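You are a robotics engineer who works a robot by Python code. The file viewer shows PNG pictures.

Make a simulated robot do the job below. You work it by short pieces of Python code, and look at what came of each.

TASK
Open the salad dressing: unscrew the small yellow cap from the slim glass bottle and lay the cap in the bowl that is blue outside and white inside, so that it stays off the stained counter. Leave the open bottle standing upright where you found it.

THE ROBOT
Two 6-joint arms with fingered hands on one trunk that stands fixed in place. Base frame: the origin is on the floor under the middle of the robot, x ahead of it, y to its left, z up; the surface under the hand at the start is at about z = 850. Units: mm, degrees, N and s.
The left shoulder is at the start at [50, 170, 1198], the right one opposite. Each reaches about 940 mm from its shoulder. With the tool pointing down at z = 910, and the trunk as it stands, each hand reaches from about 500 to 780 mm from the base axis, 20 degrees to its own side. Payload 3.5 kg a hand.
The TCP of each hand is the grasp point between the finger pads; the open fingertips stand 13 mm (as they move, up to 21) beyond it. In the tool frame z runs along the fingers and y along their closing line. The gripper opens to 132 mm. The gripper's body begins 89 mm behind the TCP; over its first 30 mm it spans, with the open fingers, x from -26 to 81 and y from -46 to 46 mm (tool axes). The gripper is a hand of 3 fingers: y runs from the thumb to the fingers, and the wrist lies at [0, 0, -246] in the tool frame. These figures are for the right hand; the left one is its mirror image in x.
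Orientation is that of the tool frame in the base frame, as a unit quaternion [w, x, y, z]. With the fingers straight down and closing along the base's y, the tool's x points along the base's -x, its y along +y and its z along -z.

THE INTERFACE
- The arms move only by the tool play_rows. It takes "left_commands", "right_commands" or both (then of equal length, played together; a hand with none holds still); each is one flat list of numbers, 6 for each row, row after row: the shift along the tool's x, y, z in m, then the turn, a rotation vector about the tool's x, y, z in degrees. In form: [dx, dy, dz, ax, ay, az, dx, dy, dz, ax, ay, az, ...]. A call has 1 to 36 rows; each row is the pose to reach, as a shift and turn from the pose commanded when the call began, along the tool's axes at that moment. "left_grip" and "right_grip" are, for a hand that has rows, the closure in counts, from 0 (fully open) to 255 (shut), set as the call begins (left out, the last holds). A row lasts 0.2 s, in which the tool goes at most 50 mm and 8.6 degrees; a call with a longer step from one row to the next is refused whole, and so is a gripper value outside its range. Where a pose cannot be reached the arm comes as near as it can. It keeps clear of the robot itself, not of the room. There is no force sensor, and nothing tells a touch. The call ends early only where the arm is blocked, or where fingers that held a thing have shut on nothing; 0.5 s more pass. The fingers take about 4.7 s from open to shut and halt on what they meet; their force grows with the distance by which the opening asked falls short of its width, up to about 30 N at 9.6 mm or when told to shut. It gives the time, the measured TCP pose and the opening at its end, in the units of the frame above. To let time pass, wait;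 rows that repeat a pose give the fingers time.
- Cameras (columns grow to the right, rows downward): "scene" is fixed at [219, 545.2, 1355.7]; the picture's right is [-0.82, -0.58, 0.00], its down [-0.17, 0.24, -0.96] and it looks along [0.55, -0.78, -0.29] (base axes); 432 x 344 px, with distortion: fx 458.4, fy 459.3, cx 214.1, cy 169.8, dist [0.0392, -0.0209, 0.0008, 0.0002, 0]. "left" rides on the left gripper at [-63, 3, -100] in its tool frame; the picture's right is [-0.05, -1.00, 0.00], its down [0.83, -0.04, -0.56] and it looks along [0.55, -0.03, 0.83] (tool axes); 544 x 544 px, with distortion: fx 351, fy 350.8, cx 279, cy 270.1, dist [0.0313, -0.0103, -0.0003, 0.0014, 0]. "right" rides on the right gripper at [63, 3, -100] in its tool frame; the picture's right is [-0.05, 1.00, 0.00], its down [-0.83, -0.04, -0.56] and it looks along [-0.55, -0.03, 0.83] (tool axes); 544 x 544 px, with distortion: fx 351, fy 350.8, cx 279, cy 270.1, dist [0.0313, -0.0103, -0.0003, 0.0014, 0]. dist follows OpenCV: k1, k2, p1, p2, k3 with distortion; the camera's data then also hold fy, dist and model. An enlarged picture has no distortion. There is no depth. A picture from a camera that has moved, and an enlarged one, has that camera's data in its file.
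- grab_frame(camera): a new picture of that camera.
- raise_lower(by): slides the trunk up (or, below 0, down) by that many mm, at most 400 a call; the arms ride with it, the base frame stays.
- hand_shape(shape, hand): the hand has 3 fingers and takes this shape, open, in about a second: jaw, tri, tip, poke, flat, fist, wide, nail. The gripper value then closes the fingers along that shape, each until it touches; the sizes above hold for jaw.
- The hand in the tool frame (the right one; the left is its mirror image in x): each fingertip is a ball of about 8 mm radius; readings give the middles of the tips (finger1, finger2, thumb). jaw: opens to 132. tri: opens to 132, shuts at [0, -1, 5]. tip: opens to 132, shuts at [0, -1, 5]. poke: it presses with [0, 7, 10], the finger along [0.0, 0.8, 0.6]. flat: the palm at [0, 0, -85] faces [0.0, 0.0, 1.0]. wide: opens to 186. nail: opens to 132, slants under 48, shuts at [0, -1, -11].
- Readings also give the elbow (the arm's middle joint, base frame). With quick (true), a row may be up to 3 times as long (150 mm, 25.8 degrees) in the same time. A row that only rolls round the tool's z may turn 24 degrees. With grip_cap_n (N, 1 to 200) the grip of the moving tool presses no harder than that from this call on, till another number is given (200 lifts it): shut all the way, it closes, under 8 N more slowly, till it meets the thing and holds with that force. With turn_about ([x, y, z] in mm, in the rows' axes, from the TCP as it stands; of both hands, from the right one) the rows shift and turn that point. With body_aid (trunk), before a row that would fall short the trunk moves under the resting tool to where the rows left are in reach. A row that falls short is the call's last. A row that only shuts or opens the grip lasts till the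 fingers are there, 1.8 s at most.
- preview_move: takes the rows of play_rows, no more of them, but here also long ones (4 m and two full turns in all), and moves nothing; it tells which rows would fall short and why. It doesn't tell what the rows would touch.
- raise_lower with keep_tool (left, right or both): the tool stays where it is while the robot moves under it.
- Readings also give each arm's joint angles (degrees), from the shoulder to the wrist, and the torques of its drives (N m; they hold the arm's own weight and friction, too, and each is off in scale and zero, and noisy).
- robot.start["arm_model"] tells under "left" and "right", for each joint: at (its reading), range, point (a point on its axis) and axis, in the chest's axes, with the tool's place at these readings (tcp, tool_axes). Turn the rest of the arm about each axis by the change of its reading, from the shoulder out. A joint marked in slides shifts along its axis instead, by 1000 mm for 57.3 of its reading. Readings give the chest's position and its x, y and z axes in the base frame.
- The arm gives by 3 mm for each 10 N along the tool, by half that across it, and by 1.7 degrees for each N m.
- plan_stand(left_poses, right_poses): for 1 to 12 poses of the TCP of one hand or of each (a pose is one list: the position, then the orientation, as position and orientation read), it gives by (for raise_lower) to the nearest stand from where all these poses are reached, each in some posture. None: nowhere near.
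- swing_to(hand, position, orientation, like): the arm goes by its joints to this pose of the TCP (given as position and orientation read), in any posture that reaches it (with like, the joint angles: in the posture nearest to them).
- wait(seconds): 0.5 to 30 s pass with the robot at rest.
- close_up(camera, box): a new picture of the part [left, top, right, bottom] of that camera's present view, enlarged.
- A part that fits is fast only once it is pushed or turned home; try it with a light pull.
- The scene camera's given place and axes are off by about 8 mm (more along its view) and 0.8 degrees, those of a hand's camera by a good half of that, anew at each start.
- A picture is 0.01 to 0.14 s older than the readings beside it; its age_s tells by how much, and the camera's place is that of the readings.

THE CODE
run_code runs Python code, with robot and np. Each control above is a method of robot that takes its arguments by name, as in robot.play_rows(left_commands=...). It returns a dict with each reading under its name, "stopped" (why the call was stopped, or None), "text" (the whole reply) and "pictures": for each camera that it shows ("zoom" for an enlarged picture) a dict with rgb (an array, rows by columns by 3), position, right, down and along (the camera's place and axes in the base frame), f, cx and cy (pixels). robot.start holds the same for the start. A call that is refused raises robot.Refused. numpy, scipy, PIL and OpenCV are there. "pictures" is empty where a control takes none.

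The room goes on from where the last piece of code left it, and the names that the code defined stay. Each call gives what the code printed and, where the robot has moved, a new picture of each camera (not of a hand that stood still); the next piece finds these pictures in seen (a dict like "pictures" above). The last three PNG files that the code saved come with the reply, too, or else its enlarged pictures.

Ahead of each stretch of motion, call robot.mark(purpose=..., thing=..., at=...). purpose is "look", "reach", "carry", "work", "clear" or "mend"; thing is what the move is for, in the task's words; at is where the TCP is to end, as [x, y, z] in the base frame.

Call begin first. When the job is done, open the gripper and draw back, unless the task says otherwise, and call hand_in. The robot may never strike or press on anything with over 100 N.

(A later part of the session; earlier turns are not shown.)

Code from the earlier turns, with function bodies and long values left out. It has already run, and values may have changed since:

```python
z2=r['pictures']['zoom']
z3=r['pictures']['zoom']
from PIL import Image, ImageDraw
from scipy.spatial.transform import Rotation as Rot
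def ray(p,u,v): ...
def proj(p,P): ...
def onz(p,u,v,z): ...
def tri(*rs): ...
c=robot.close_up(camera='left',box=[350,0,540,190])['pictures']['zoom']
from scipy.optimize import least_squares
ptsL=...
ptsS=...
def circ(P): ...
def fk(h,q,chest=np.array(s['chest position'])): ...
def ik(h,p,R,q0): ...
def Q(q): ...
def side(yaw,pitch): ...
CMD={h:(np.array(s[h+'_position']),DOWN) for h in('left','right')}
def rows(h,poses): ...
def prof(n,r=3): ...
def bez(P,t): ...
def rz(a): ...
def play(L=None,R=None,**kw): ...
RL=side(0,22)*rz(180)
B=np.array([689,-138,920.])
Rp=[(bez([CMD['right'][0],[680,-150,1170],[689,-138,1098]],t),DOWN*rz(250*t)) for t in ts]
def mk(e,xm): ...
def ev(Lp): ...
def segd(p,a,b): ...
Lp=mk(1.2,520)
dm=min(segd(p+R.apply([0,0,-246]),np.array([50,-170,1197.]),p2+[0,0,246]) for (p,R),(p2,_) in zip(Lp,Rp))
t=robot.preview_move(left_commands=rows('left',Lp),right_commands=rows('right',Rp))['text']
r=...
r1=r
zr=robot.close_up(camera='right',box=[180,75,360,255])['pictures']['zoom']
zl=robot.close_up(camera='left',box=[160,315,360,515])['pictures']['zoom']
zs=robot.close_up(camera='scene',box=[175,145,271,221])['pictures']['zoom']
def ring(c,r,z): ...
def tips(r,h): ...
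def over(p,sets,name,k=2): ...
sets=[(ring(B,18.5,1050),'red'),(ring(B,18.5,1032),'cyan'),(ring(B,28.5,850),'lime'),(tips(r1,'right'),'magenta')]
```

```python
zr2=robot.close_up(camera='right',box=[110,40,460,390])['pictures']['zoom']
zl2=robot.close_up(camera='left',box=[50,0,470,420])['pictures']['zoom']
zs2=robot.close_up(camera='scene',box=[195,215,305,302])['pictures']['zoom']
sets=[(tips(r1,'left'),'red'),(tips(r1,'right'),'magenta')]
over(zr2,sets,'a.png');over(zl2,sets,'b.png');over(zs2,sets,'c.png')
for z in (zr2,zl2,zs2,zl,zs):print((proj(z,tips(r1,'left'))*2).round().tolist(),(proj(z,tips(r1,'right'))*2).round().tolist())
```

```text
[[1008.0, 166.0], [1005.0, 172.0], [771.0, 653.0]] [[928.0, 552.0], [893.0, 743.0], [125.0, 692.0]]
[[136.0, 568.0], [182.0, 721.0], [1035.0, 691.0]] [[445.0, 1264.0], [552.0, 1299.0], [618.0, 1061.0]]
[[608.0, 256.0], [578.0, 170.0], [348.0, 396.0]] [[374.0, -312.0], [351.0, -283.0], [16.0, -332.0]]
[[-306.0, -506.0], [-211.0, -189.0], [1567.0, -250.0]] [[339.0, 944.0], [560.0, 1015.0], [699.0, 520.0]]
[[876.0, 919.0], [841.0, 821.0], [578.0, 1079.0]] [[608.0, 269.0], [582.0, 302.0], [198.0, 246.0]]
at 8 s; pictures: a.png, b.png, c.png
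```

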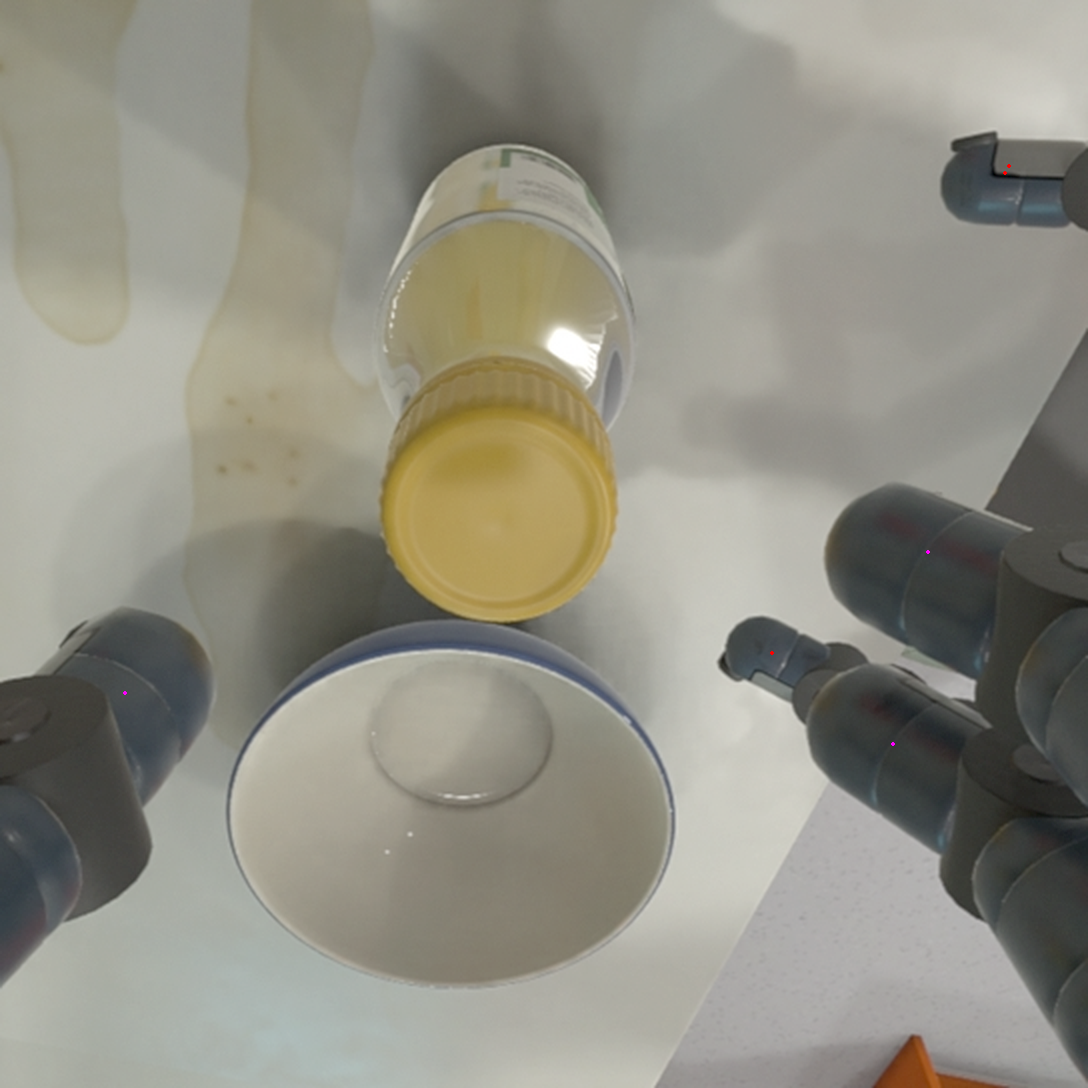

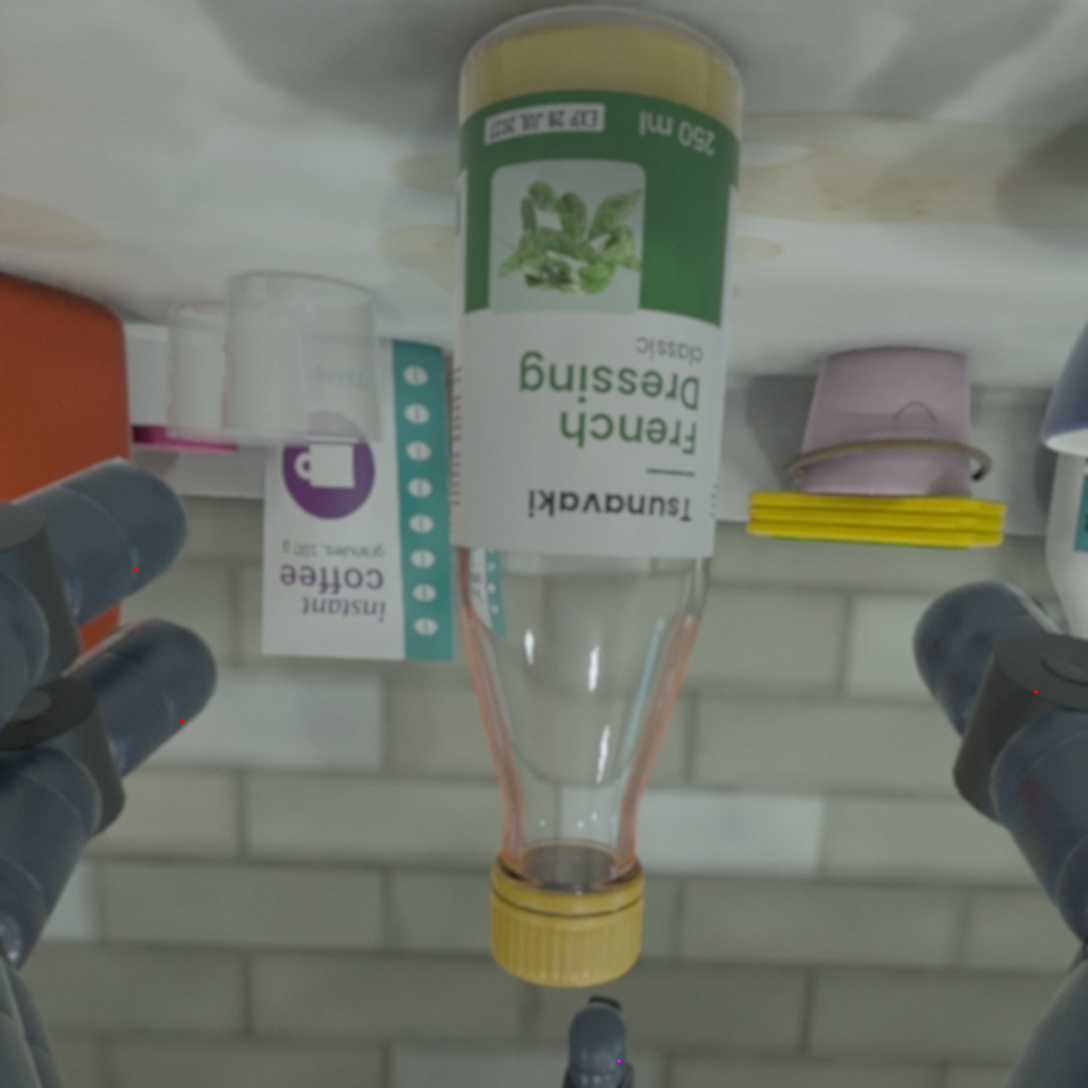

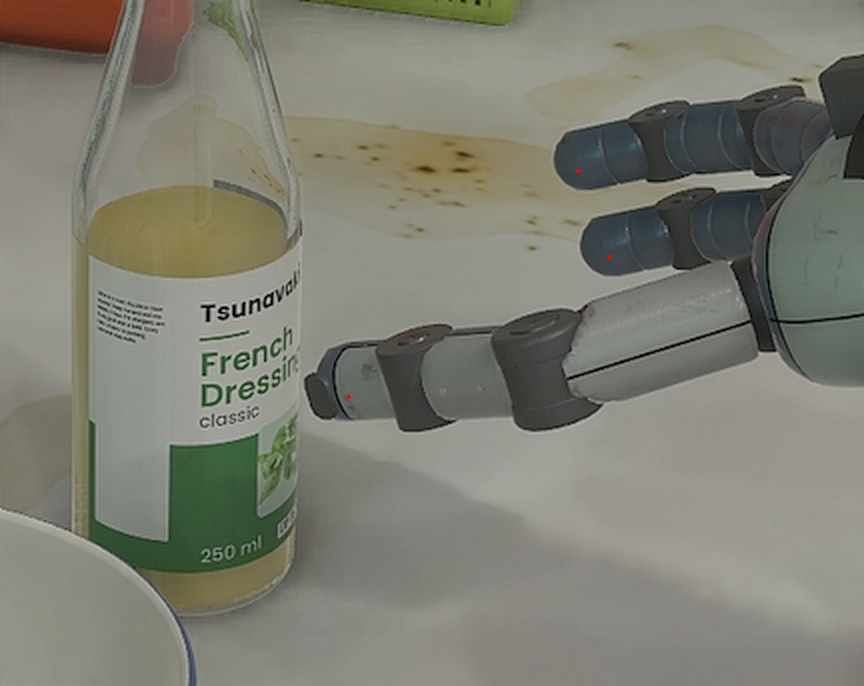

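```python
def corr(p,e):
    M=np.stack([p['right'],p['down'],p['along']],1);M2=M@Rot.from_rotvec(np.radians(e[3:])).as_matrix()
    q=dict(p);q['position']=np.array(p['position'])+M@e[:3];q['right'],q['down'],q['along']=M2.T;return q
TL=np.array([[-12,57.3,4.8],[12,57.3,4.8],[0,-58.6,3.8]]);TR=np.array([[12,42.7,5],[-12,42.7,5],[0,-44,3.8]])
tipobs=[('right',zr2,'right',0,(897,555)),('right',zr2,'right',1,(870,728)),('right',zr2,'right',2,(143,679)),('right',zr2,'left',1,(981,183)),('right',zr2,'left',2,(759,649)),
('left',zl2,'left',0,(122,521)),('left',zl2,'left',1,(161,672)),('left',zl2,'left',2,(976,641)),('left',zl,'right',0,(295,856)),('left',zl,'right',1,(499,920)),('left',zl,'right',2,(655,461)),
('scene',zs,'right',2,(220,238)),('scene',zs,'right',1,(602,286)),('scene',zs2,'left',0,(611,246)),('scene',zs2,'left',1,(585,159)),('scene',zs2,'left',2,(352,382))]
# circles: (cam,pic,name,points at 2x)
circobs=[('right',zr,'top',[(317,790),(773,790),(545,998),(380,925),(705,935)]),
('right',zr,'split',[(545,506),(420,540),(680,545)]),
('left',zl,'split',[(434,152),(751,170),(590,213),(500,198),(690,203)]),
('left',zl,'top',[(590,365),(480,338),(700,340)]),
('scene',zs,'split',[(400,570),(350,565),(450,565)]),('scene',zs,'top',[(311,470),(484,470),(398,437)]),
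('right',z2,'split',[(508,800),(560,706),(680,654)]),
('right',zr2,'lab',[(505,211),(420,243),(595,246),(634,330)]),
('left',zl2,'lab',[(452,543),(713,552),(585,555)]),
('scene',zs2,'lab',[(190,277),(92,256),(280,260),(301,235)]),
('left',zl2,'base',[(600,5),(510,25),(690,28)]),('scene',zs2,'base',[(200,615),(260,604)]),
('right',zr2,'bowl',[(227,810),(676,815),(455,988),(450,646),(300,935),(600,937)]),
('left',c,'bowl',[(2*u,2*v) for u,v in ptsL[::2]]),('scene',z3,'bowl',[(2*u,2*v) for u,v in ptsS[::2]])]
aa=np.linspace(0,2*np.pi,361)
def res(x,show=False):
    E=dict(scene=x[:6],left=x[6:12],right=x[12:18]);bx,by,zt,zsp,rc,zlab,rb,zb,wx,wy,wz,wr,ti,tz=x[18:]
    C=dict(top=(bx,by,zt,rc-.3),split=(bx,by,zsp,rc),lab=(bx,by,zlab,rb),base=(bx,by,zb,rb-1.5),bowl=(wx,wy,wz,wr))
    o=list(x[:6]/[6,6,9,.6,.6,.6])+list(x[6:12]/[3.5,3.5,4,.4,.4,.4])+list(x[12:18]/[3.5,3.5,4,.4,.4,.4])+[ti/2,tz/2]
    for cam,p,h,i,uv in tipobs:
        T=(TL if h=='left' else TR)[i].copy();T[1]-=np.sign(T[1])*ti;T[2]+=tz
        P=np.array(r1[h+'_position'])+Q(r1[h+'_orientation']).apply(T);q=corr(p,E[cam])
        d=(proj(q,P)[0]-np.array(uv)/2)*((P-q['position'])@q['along'])/q['f'];o+=list(d/(.4 if h==cam else .8))
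        if show:print(cam,h,i,d.round(1))
    for cam,p,n,pts in circobs:
        X,Y,Z,Rr=C[n];q=corr(p,E[cam]);P=np.c_[X+Rr*np.cos(aa),Y+Rr*np.sin(aa),np.full(361,Z)];U=proj(q,P);ds=[]
        for uv in pts:
            uv=np.array(uv)/2;A=U[:-1];D=U[1:]-A;t=np.clip(((uv-A)*D).sum(1)/(D*D).sum(1),0,1);V=uv-A-t[:,None]*D;k=np.argmin((V*V).sum(1))
            ds.append(np.sign(D[k,0]*V[k,1]-D[k,1]*V[k,0])*np.linalg.norm(V[k])*((P[k]-q['position'])@q['along'])/q['f'])
        o+=list(np.array(ds)/.9)
        if show:print(cam,n,np.round(ds,1))
    return np.array(o)
x0=np.r_[np.zeros(18),691,-136,1044,1028,18,945,28,852,660,43,922,73,0,0];x0[6:8]=[2,5]
sol=least_squares(res,x0,diff_step=None,x_scale=1.0);x=sol.x;res(x,True)
print(x[:18].reshape(3,6).round(2));print(x[18:].round(1));print(np.sqrt(np.diag(np.linalg.inv(sol.jac.T@sol.jac)))[18:].round(1))
E=dict(scene=x[:6],left=x[6:12],right=x[12:18])
```

```text
right right 0 [-0.  -0.5]
right right 1 [-0.   0.1]
right right 2 [0.  0.3]
right left 1 [-0.3  0.3]
right left 2 [-0.9 -0.1]
left left 0 [ 0.2 -0.4]
left left 1 [0.  0.2]
left left 2 [-0.1  0.2]
left right 0 [-1.  -0.1]
left right 1 [-0.1  0.3]
left right 2 [0.3 0.3]
scene right 2 [-0.7 -1.3]
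scene right 1 [0.1 0.6]
scene left 0 [0.3 0.4]
scene left 1 [-0.1 -0.4]
scene left 2 [ 0.2 -0.2]
right top [ 0.3 -0.4 -0.3 -0.3 -0.7]
right split [-0.1  0.5  0.1]
left split [-0.4 -0.   0.4  0.3  0.5]
left top [-0.5 -0.3  0.1]
scene split [-0.6 -0.5 -0.4]
scene top [0.5 0.2 0. ]
right split [-0.2  0.3  0.3]
right lab [-1.3 -0.5 -0.6  0.2]
left lab [-0.9 -0.8 -0.4]
scene lab [-0.3  0.3  0.5  0.3]
left base [ 0.7 -0.4 -0. ]
scene base [-0.8  0.5]
right bowl [ 0.6  1.1  1.  -0.8 -0.2 -2.3]
left bowl [ 0.5  0.1 -1.2 -0.1  0.4  0.4 -0.7]
scene bowl [ 1.1  0.1 -0.2  0.5  0.1 -0.3]
[[ 1.18  3.38  0.91 -0.06 -0.33 -0.47]
 [ 5.15  6.37 -4.36  0.23  0.14 -0.03]
 [ 0.43 -0.11 -6.64 -0.16  0.15 -0.22]]
[ 690.1 -134.2 1045.4 1028.4   18.5  947.3   28.6  851.4  659.5   35.   918.8   74.2   -0.     1.6]
[0.4 0.3 0.7 0.6 0.3 0.7 0.4 0.7 0.7 0.7 0.9 0.3 0.3 0.6]
at 8 s; pictures: none, as the robot has not moved
```

```python
AX=np.array([690.1,-134.2])
gL=np.array([686.6,-134.6,920.]);gR=np.array([690.1,-134.2,1042.])
pl,pr=CMD['left'][0],CMD['right'][0];RR0=CMD['right'][1]
t8=prof(8,2)
robot.mark(purpose='reach',thing='salad dressing bottle (left hand) and its yellow cap (right hand)',at=gL.tolist())
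r=play([(bez([pl,gL-RL.apply([0,0,50]),gL],t),RL) for t in t8],[(bez([pr,gR+[0,0,28],gR],t),RR0*rz(4*t)) for t in t8],left_grip=100,right_grip=142)
if not r['stopped']:
    r=play([(gL,RL)],left_grip=255)
r2=r
zr=robot.close_up(camera='right',box=[130,110,430,410])['pictures']['zoom']
zl=robot.close_up(camera='left',box=[190,300,350,460])['pictures']['zoom']
zs=robot.close_up(camera='scene',box=[180,170,260,234])['pictures']['zoom']
sets=[(ring(AX,18.3,1045.4),'red'),(ring(AX,18.5,1028.4),'cyan'),(tips(r2,'right'),'magenta')]
over(corr(zr,E['right']),sets,'a.png');over(corr(zl,E['left']),sets,'b.png');over(corr(zs,E['scene']),sets,'c.png')
```

```text
clock: 9.9
left_position: [687.2, -135.2, 919.6]
left_orientation: [-0.001, 0.83, -0.002, 0.558]
left_finger_gap: 78.6
left_shape: jaw
left_fingertips: [[-11.9, 47.1, 5.1], [12.1, 47.0, 5.3], [-0.4, -48.6, 4.0]]
left_joint angles: [-36.8, 70.2, 0.0, 7.0, -79.6, -34.4, 2.9]
left_joint torques: [0.29, 7.8, 1.09, -8.44, -0.37, -0.14, 0.19]
left_elbow: [383.2, -78.3, 1048.4]
right_position: [688.0, -134.5, 1042.7]
right_orientation: [-0.002, 0.799, -0.602, 0.001]
right_finger_gap: 58.2
right_shape: jaw
right_fingertips: [[11.7, 36.1, 4.9], [-12.3, 36.7, 4.9], [0.6, -37.1, 3.4]]
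right_joint angles: [-3.1, 98.2, 0.0, 12.9, 0.1, -98.0, 167.1]
right_joint torques: [1.22, 16.46, -0.77, 4.24, 0.08, 0.05, -0.05]
right_elbow: [588.0, -141.1, 1276.0]
left joints allow a turn about the tool's z of: [170.0, -170.0]
right joints allow a turn about the tool's z of: [0.0, -340.0]
trunk travel left (down, up): [-683.0, 27.0]
chest position: [-0.1, -0.0, 1196.5]
chest axes: [[1.0, 0.0, -0.0003], [0.0, 1.0, 0.0003], [0.0003, -0.0003, 1.0]]
clock: 11.7
left_position: [687.3, -135.0, 919.6]
left_orientation: [-0.002, 0.83, -0.001, 0.557]
left_finger_gap: 51.0
left_shape: jaw
left_fingertips: [[-12.7, 33.1, 4.7], [12.4, 31.7, 4.8], [-0.3, -33.7, 2.8]]
left_joint angles: [-36.7, 70.2, 0.0, 7.0, -79.5, -34.3, 2.8]
left_joint torques: [-0.27, 8.37, 1.03, -8.17, -0.26, -0.02, 0.08]
left_elbow: [383.2, -78.3, 1048.4]
right_position: [688.0, -134.4, 1042.9]
right_orientation: [-0.002, 0.799, -0.602, 0.001]
right_finger_gap: 58.2
right_shape: jaw
right_fingertips: [[11.7, 36.1, 4.9], [-12.3, 36.7, 4.9], [0.6, -37.1, 3.4]]
right_joint angles: [-3.1, 98.2, 0.0, 12.9, 0.1, -98.0, 167.1]
right_joint torques: [1.26, 16.8, -0.61, 3.96, 0.1, 0.0, -0.01]
right_elbow: [591.0, -140.0, 1275.2]
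left joints allow a turn about the tool's z of: [170.0, -170.0]
trunk travel left (down, up): [-683.0, 27.0]
chest position: [-0.1, 0.1, 1196.5]
chest axes: [[1.0, 0.0, -0.0003], [0.0, 1.0, 0.0003], [0.0003, -0.0003, 1.0]]
at 12 s; pictures: scene, right, left, a.png, b.png, c.png
```

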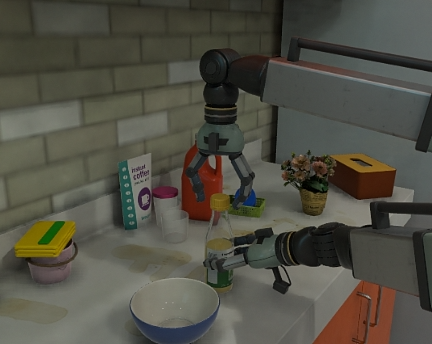

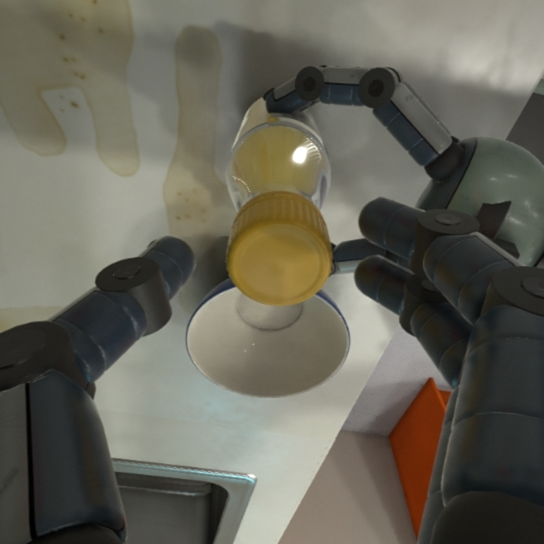

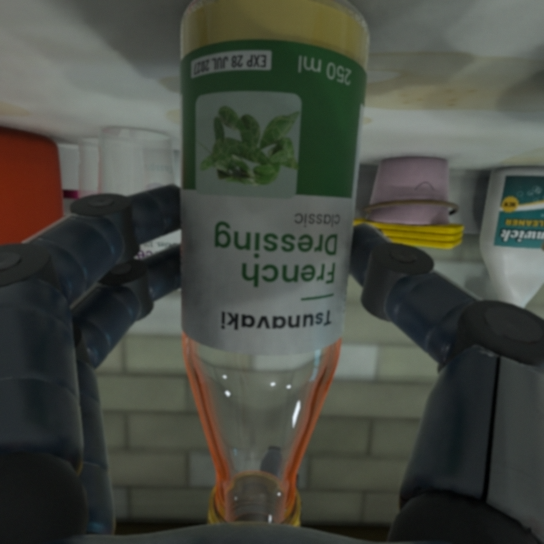

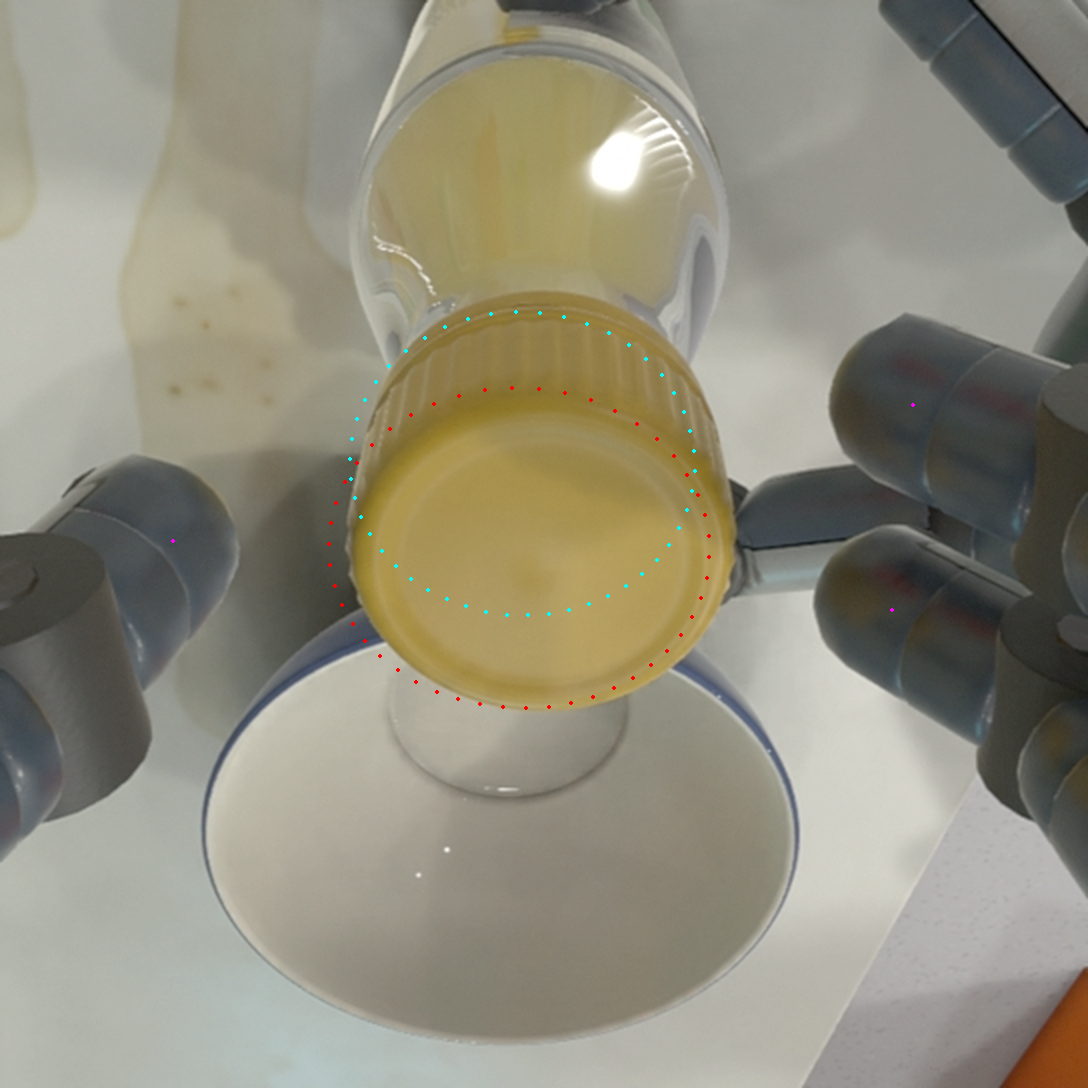

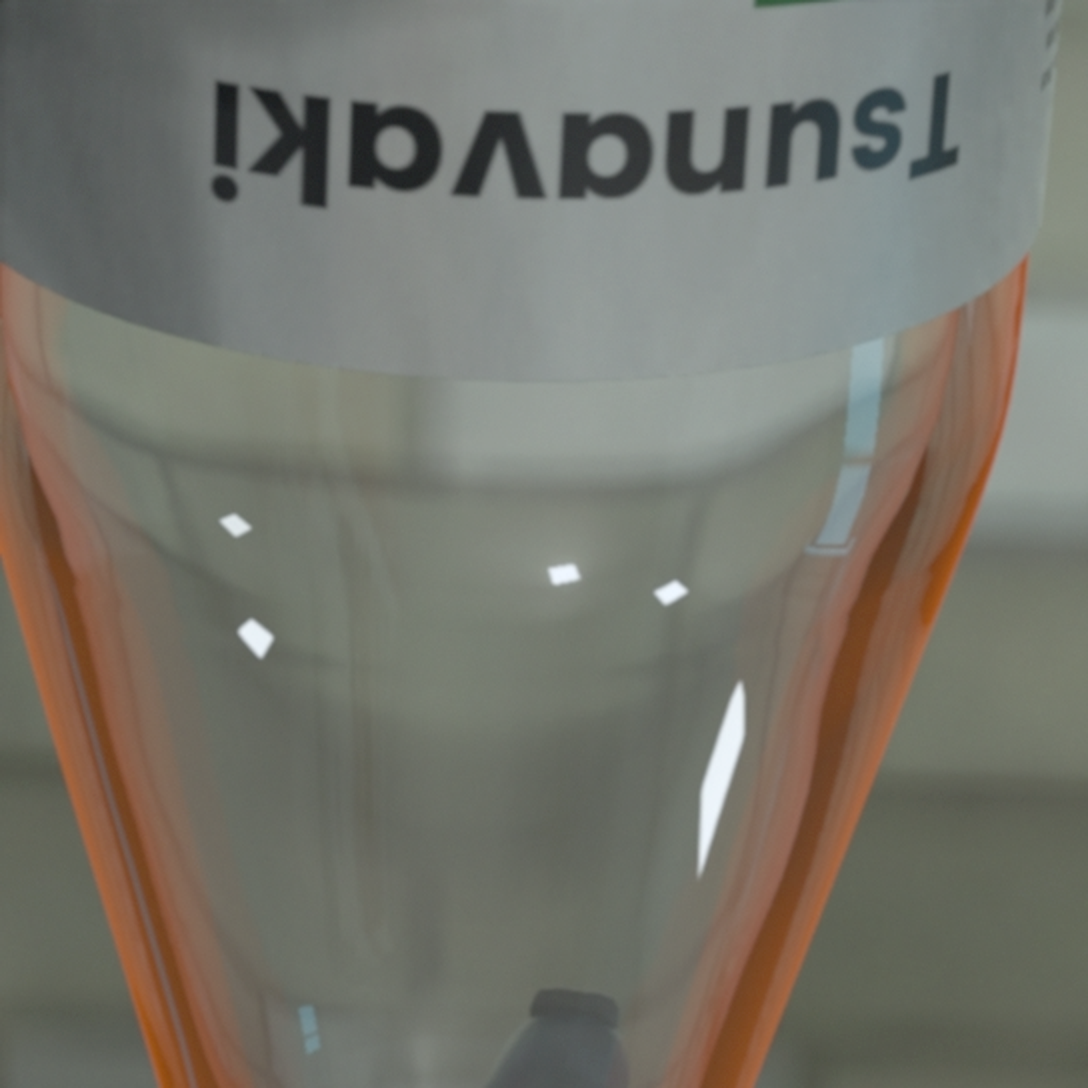

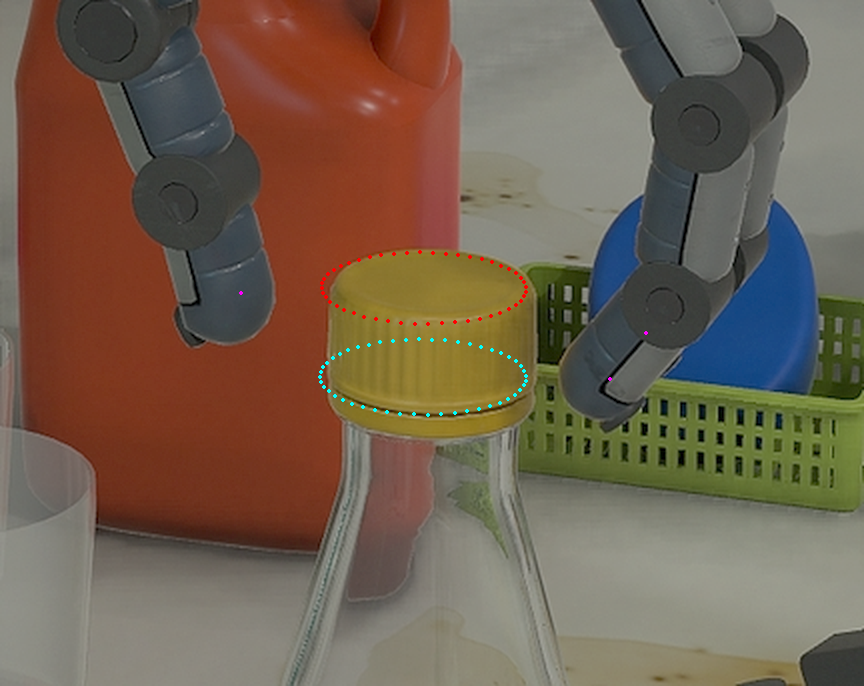

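```python
RR1=CMD['right'][1]
robot.mark(purpose='reach',thing='yellow cap',at=gR.tolist())
r=play(R=[(gR,RR1)],right_grip=255)
za=robot.close_up(camera='right',box=[160,140,400,380])['pictures']['zoom']
zla=robot.grab_frame(camera='left')['pictures']['left']
if not r['stopped'] and 28<r['right_finger_gap']<38:
    robot.mark(purpose='work',thing='unscrew the yellow cap',at=gR.tolist())
    r=play(R=[(gR,RR1*rz(-100*t)) for t in prof(9,2)])
zb=robot.close_up(camera='right',box=[160,140,400,380])['pictures']['zoom']
zs=robot.close_up(camera='scene',box=[180,170,260,234])['pictures']['zoom']
```

```text
clock: 13.8
left_position: [687.2, -135.3, 919.7]
left_orientation: [-0.002, 0.83, -0.002, 0.558]
left_finger_gap: 51.0
left_shape: jaw
left_fingertips: [[-12.7, 33.1, 4.7], [12.4, 31.7, 4.8], [-0.3, -33.7, 2.8]]
left_joint angles: [-36.8, 70.2, 0.0, 7.0, -79.5, -34.3, 2.7]
left_joint torques: [0.07, 8.07, 1.05, -8.5, -0.29, -0.04, 0.19]
left_elbow: [383.2, -78.3, 1048.4]
right_position: [688.0, -134.5, 1042.4]
right_orientation: [-0.002, 0.8, -0.6, 0.0]
right_finger_gap: 30.3
right_shape: jaw
right_fingertips: [[12.0, 22.9, 4.8], [-12.5, 21.7, 4.9], [0.3, -22.6, 3.0]]
right_joint angles: [-3.1, 98.2, 0.0, 13.0, 0.1, -98.0, 167.0]
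right_joint torques: [1.39, 17.83, -0.65, 5.15, 0.05, 0.08, -0.01]
right_elbow: [589.5, -140.7, 1273.6]
right joints allow a turn about the tool's z of: [0.0, -340.0]
trunk travel left (down, up): [-683.0, 27.0]
chest position: [0.0, 0.1, 1196.5]
chest axes: [[1.0, 0.0, -0.0003], [0.0, 1.0, 0.0003], [0.0003, -0.0003, 1.0]]
clock: 16.1
left_position: [689.2, -135.0, 920.1]
left_orientation: [-0.001, 0.83, 0.0, 0.557]
left_finger_gap: 49.9
left_shape: jaw
left_fingertips: [[-11.6, 34.7, 5.0], [12.4, 31.7, 4.8], [-0.1, -33.8, 2.6]]
left_joint angles: [-36.7, 70.3, 0.0, 7.1, -79.2, -34.5, 2.7]
left_joint torques: [-1.98, 7.41, 1.1, -11.1, -0.23, 0.23, 0.0]
left_elbow: [386.3, -78.0, 1048.0]
right_position: [688.6, -133.5, 1043.0]
right_orientation: [-0.002, 0.974, 0.225, -0.001]
right_finger_gap: 30.3
right_shape: jaw
right_fingertips: [[12.4, 24.5, 3.7], [-12.6, 21.1, 3.6], [0.3, -22.6, 3.0]]
right_joint angles: [-3.1, 98.3, 0.0, 13.0, 0.2, -98.5, 67.1]
right_joint torques: [1.34, 15.9, -0.88, 7.54, 0.18, 0.66, -0.11]
right_elbow: [590.7, -144.5, 1276.3]
right joints allow a turn about the tool's z of: [100.0, -240.0]
trunk travel left (down, up): [-683.0, 27.0]
chest position: [-0.2, 0.1, 1196.5]
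chest axes: [[1.0, 0.0, -0.0002], [0.0, 1.0, 0.0002], [0.0002, -0.0002, 1.0]]
at 16 s; pictures: scene, right, 028_zoom.png, 031_zoom.png, 032_zoom.png
```

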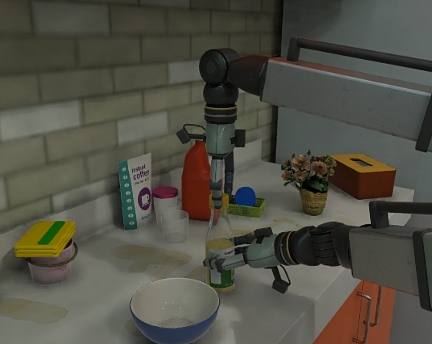

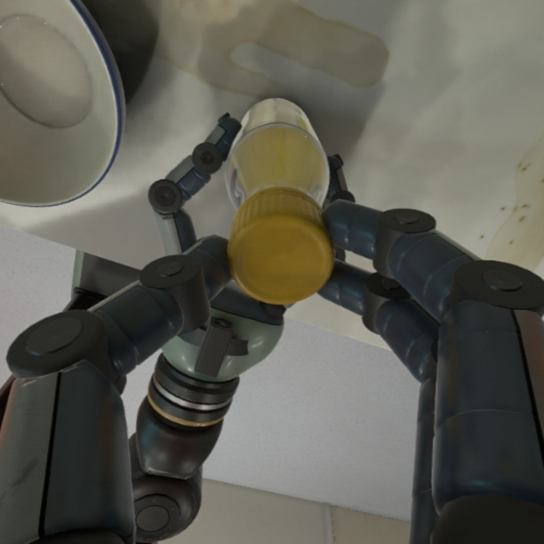

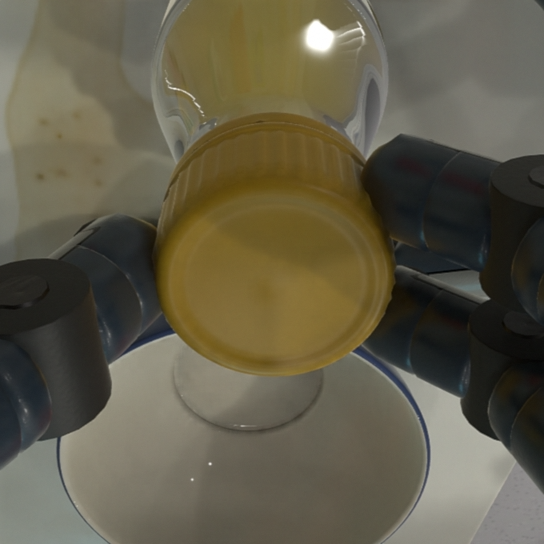

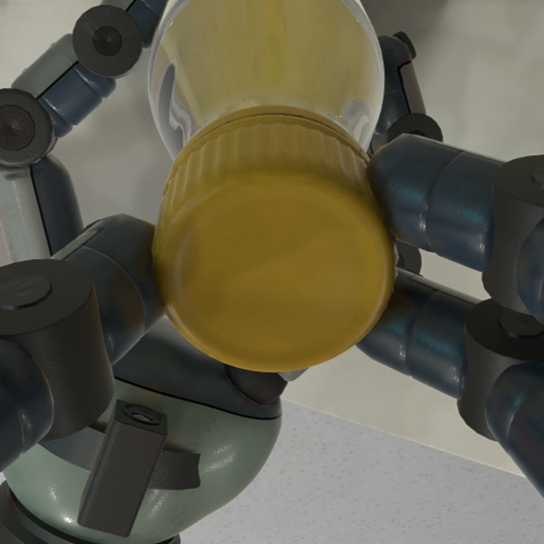

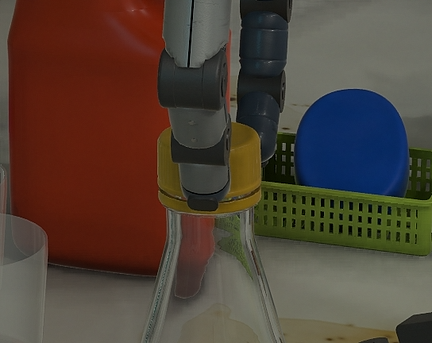

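```python
zlb=robot.grab_frame(camera='left')['pictures']['left']
Image.fromarray(np.hstack([zla['rgb'],zlb['rgb']])).point(lambda v:255*(v/255)**0.7).save('a.png')
zs=robot.close_up(camera='scene',box=[184,175,256,232])['pictures']['zoom']
over(corr(zs,E['scene']),[(ring(AX,18.3,1045.4),'red'),(ring(AX,18.5,1028.4),'cyan')],'b.png')
zb=robot.close_up(camera='right',box=[215,170,345,300])['pictures']['zoom'];over(zb,[],'c.png')
```

```text
at 16 s; pictures: a.png, b.png, c.png
```

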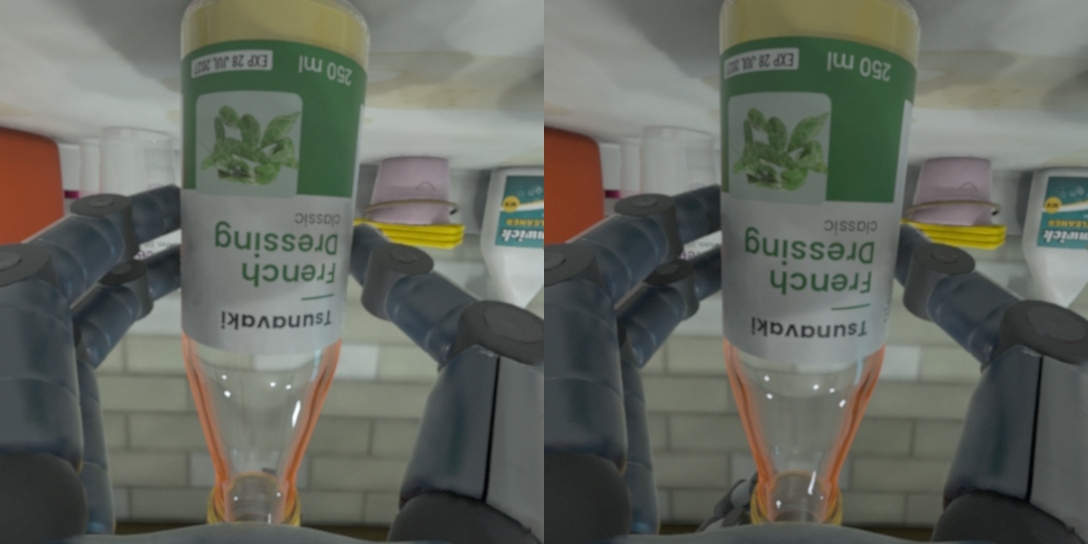

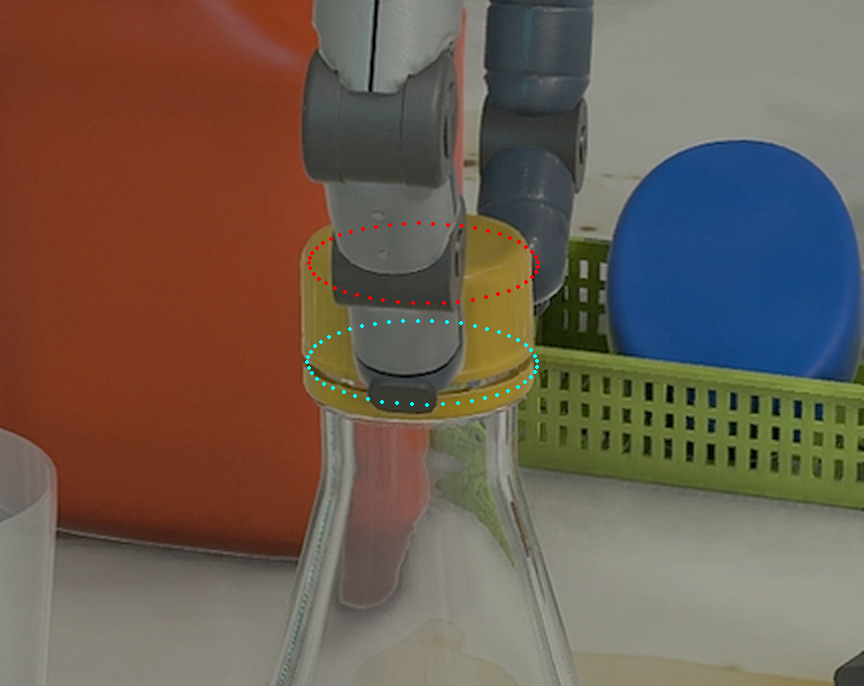

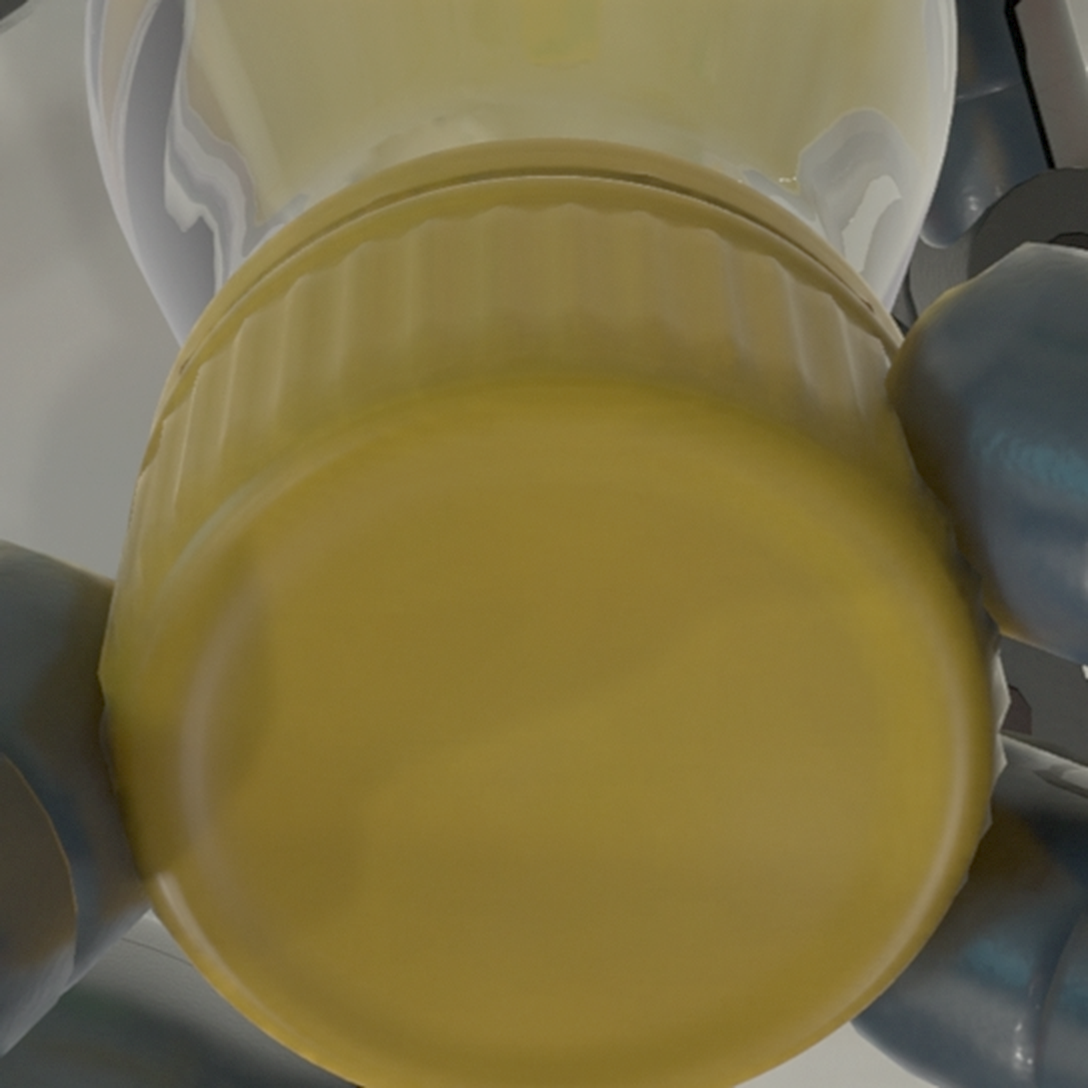

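```python
RR2=CMD['right'][1];up=np.array([0,0,2.8])
robot.mark(purpose='work',thing='unscrew the yellow cap',at=(gR+up).tolist())
try:
    r=play(R=[(gR+up*t,RR2*rz(-235*t)) for t in prof(17,2)])
except robot.Refused as e:
    print(e);r=play(R=[(gR+up*t,RR2*rz(-235*t)) for t in prof(29,1)])
def look():
    global zs,zb,zlb
    zlb=robot.grab_frame(camera='left')['pictures']['left']
    zb=robot.close_up(camera='right',box=[160,140,400,380])['pictures']['zoom']
    Image.fromarray(np.hstack([zb['rgb'],zlb['rgb']])).point(lambda v:255*(v/255)**0.7).save('a.png')
    zs=robot.close_up(camera='scene',box=[184,175,256,232])['pictures']['zoom']
    over(corr(zs,E['scene']),[(ring(AX,18.3,1045.4),'red'),(ring(AX,18.5,1028.4),'cyan')],'b.png')
look()
```

```text
clock: 19.9
left_position: [687.1, -135.7, 920.0]
left_orientation: [-0.001, 0.83, -0.002, 0.557]
left_finger_gap: 49.9
left_shape: jaw
left_fingertips: [[-11.8, 32.7, 5.2], [11.8, 32.1, 5.0], [-0.1, -33.8, 2.6]]
left_joint angles: [-36.8, 70.2, 0.0, 7.0, -79.3, -34.4, 2.7]
left_joint torques: [0.65, 8.35, 1.02, -10.29, -0.35, -0.49, 0.15]
left_elbow: [382.7, -76.3, 1045.2]
right_position: [689.1, -134.3, 1044.5]
right_orientation: [-0.001, -0.65, 0.76, 0.002]
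right_finger_gap: 29.8
right_shape: jaw
right_fingertips: [[12.4, 24.5, 3.7], [-12.6, 21.1, 3.6], [0.3, -22.6, 3.0]]
right_joint angles: [-3.2, 98.4, 0.0, 13.1, 0.0, -98.7, -167.8]
right_joint torques: [1.58, 16.62, -0.83, 5.76, -0.14, 0.17, -0.08]
right_elbow: [592.3, -137.8, 1275.9]
right joints allow a turn about the tool's z of: [340.0, 0.0]
trunk travel left (down, up): [-683.0, 27.0]
chest position: [0.0, -0.0, 1196.5]
chest axes: [[1.0, 0.0, -0.0003], [0.0, 1.0, 0.0003], [0.0003, -0.0003, 1.0]]
at 20 s; pictures: scene, right, a.png, b.png
```

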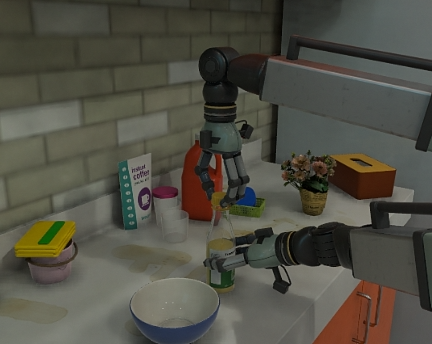

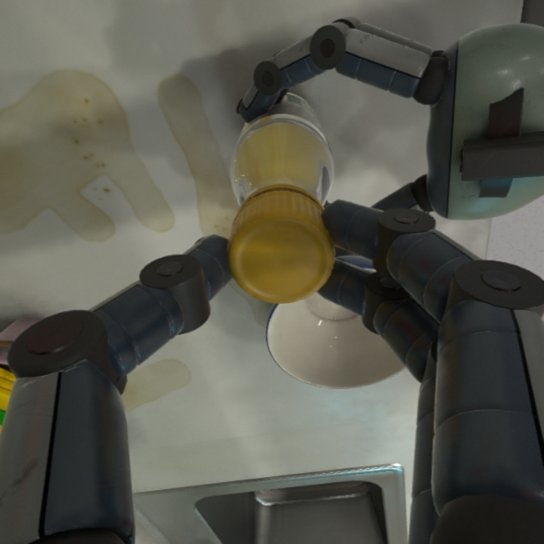

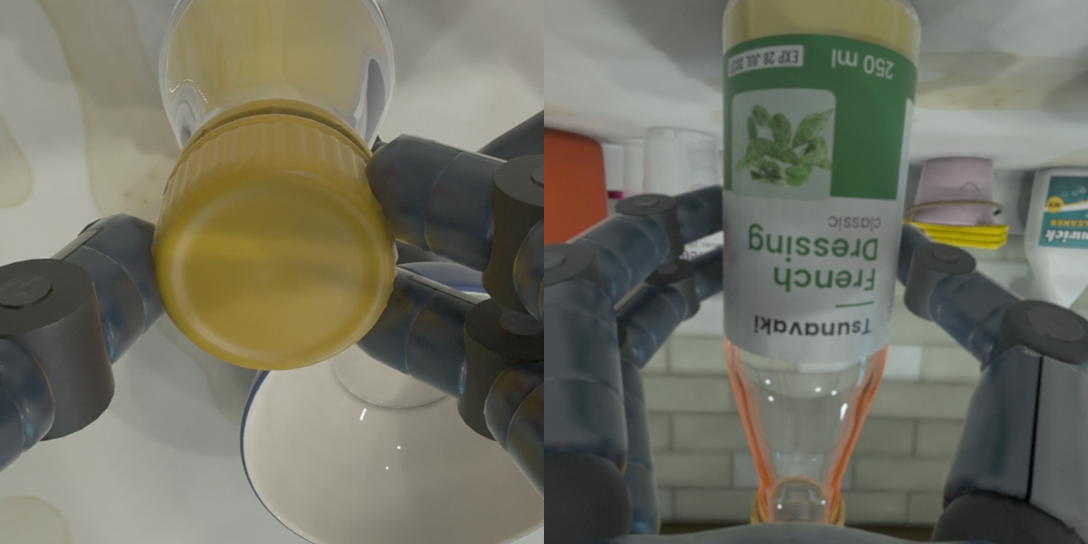

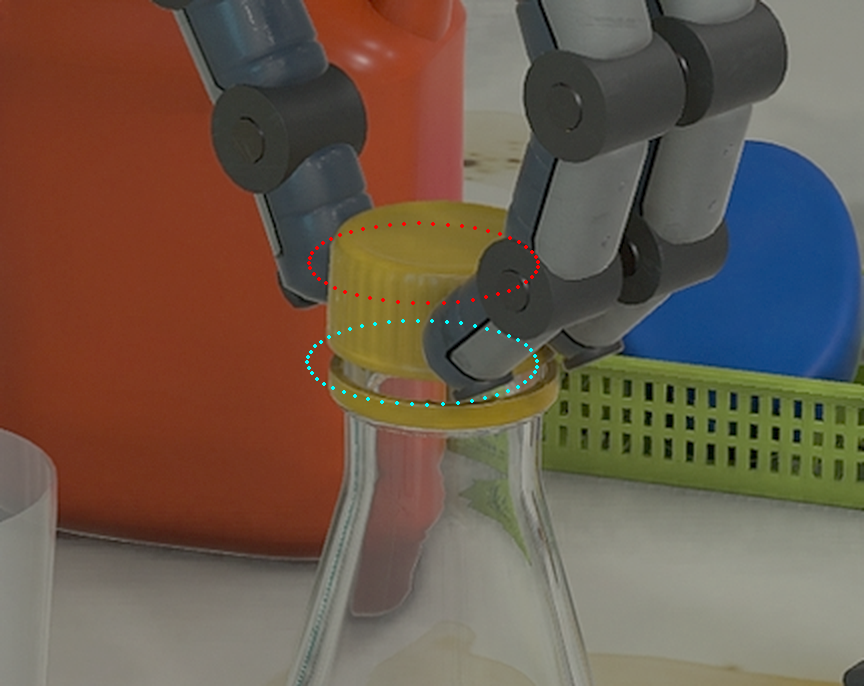

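```python
p,RR3=CMD['right']
robot.mark(purpose='work',thing='lift the yellow cap off the bottle',at=(p+[0,0,4]).tolist())
r=play(R=[(p+[0,0,2],RR3),(p+[0,0,4],RR3)])
look()
```

```text
clock: 20.7
left_position: [686.8, -135.5, 920.0]
left_orientation: [-0.002, 0.83, 0.0, 0.558]
left_finger_gap: 49.9
left_shape: jaw
left_fingertips: [[-11.8, 32.7, 5.2], [11.8, 32.1, 5.0], [-0.1, -33.8, 2.6]]
left_joint angles: [-36.8, 70.2, 0.0, 7.0, -79.4, -34.4, 2.8]
left_joint torques: [0.81, 8.33, 1.05, -9.37, -0.41, -0.45, 0.13]
left_elbow: [382.7, -76.3, 1045.2]
right_position: [688.9, -134.3, 1048.4]
right_orientation: [-0.002, -0.648, 0.761, 0.001]
right_finger_gap: 29.8
right_shape: jaw
right_fingertips: [[12.4, 24.5, 3.7], [-12.6, 21.1, 3.6], [0.3, -22.6, 3.0]]
right_joint angles: [-3.2, 98.8, 0.0, 13.1, 0.0, -99.0, -167.7]
right_joint torques: [2.22, 17.78, -0.72, 5.5, 0.0, 0.05, -0.08]
right_elbow: [593.3, -139.2, 1282.4]
right joints allow a turn about the tool's z of: [340.0, 0.0]
trunk travel left (down, up): [-683.0, 27.0]
chest position: [0.0, -0.0, 1196.5]
chest axes: [[1.0, 0.0, -0.0003], [0.0, 1.0, 0.0003], [0.0003, -0.0003, 1.0]]
at 21 s; pictures: scene, right, a.png, b.png
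```

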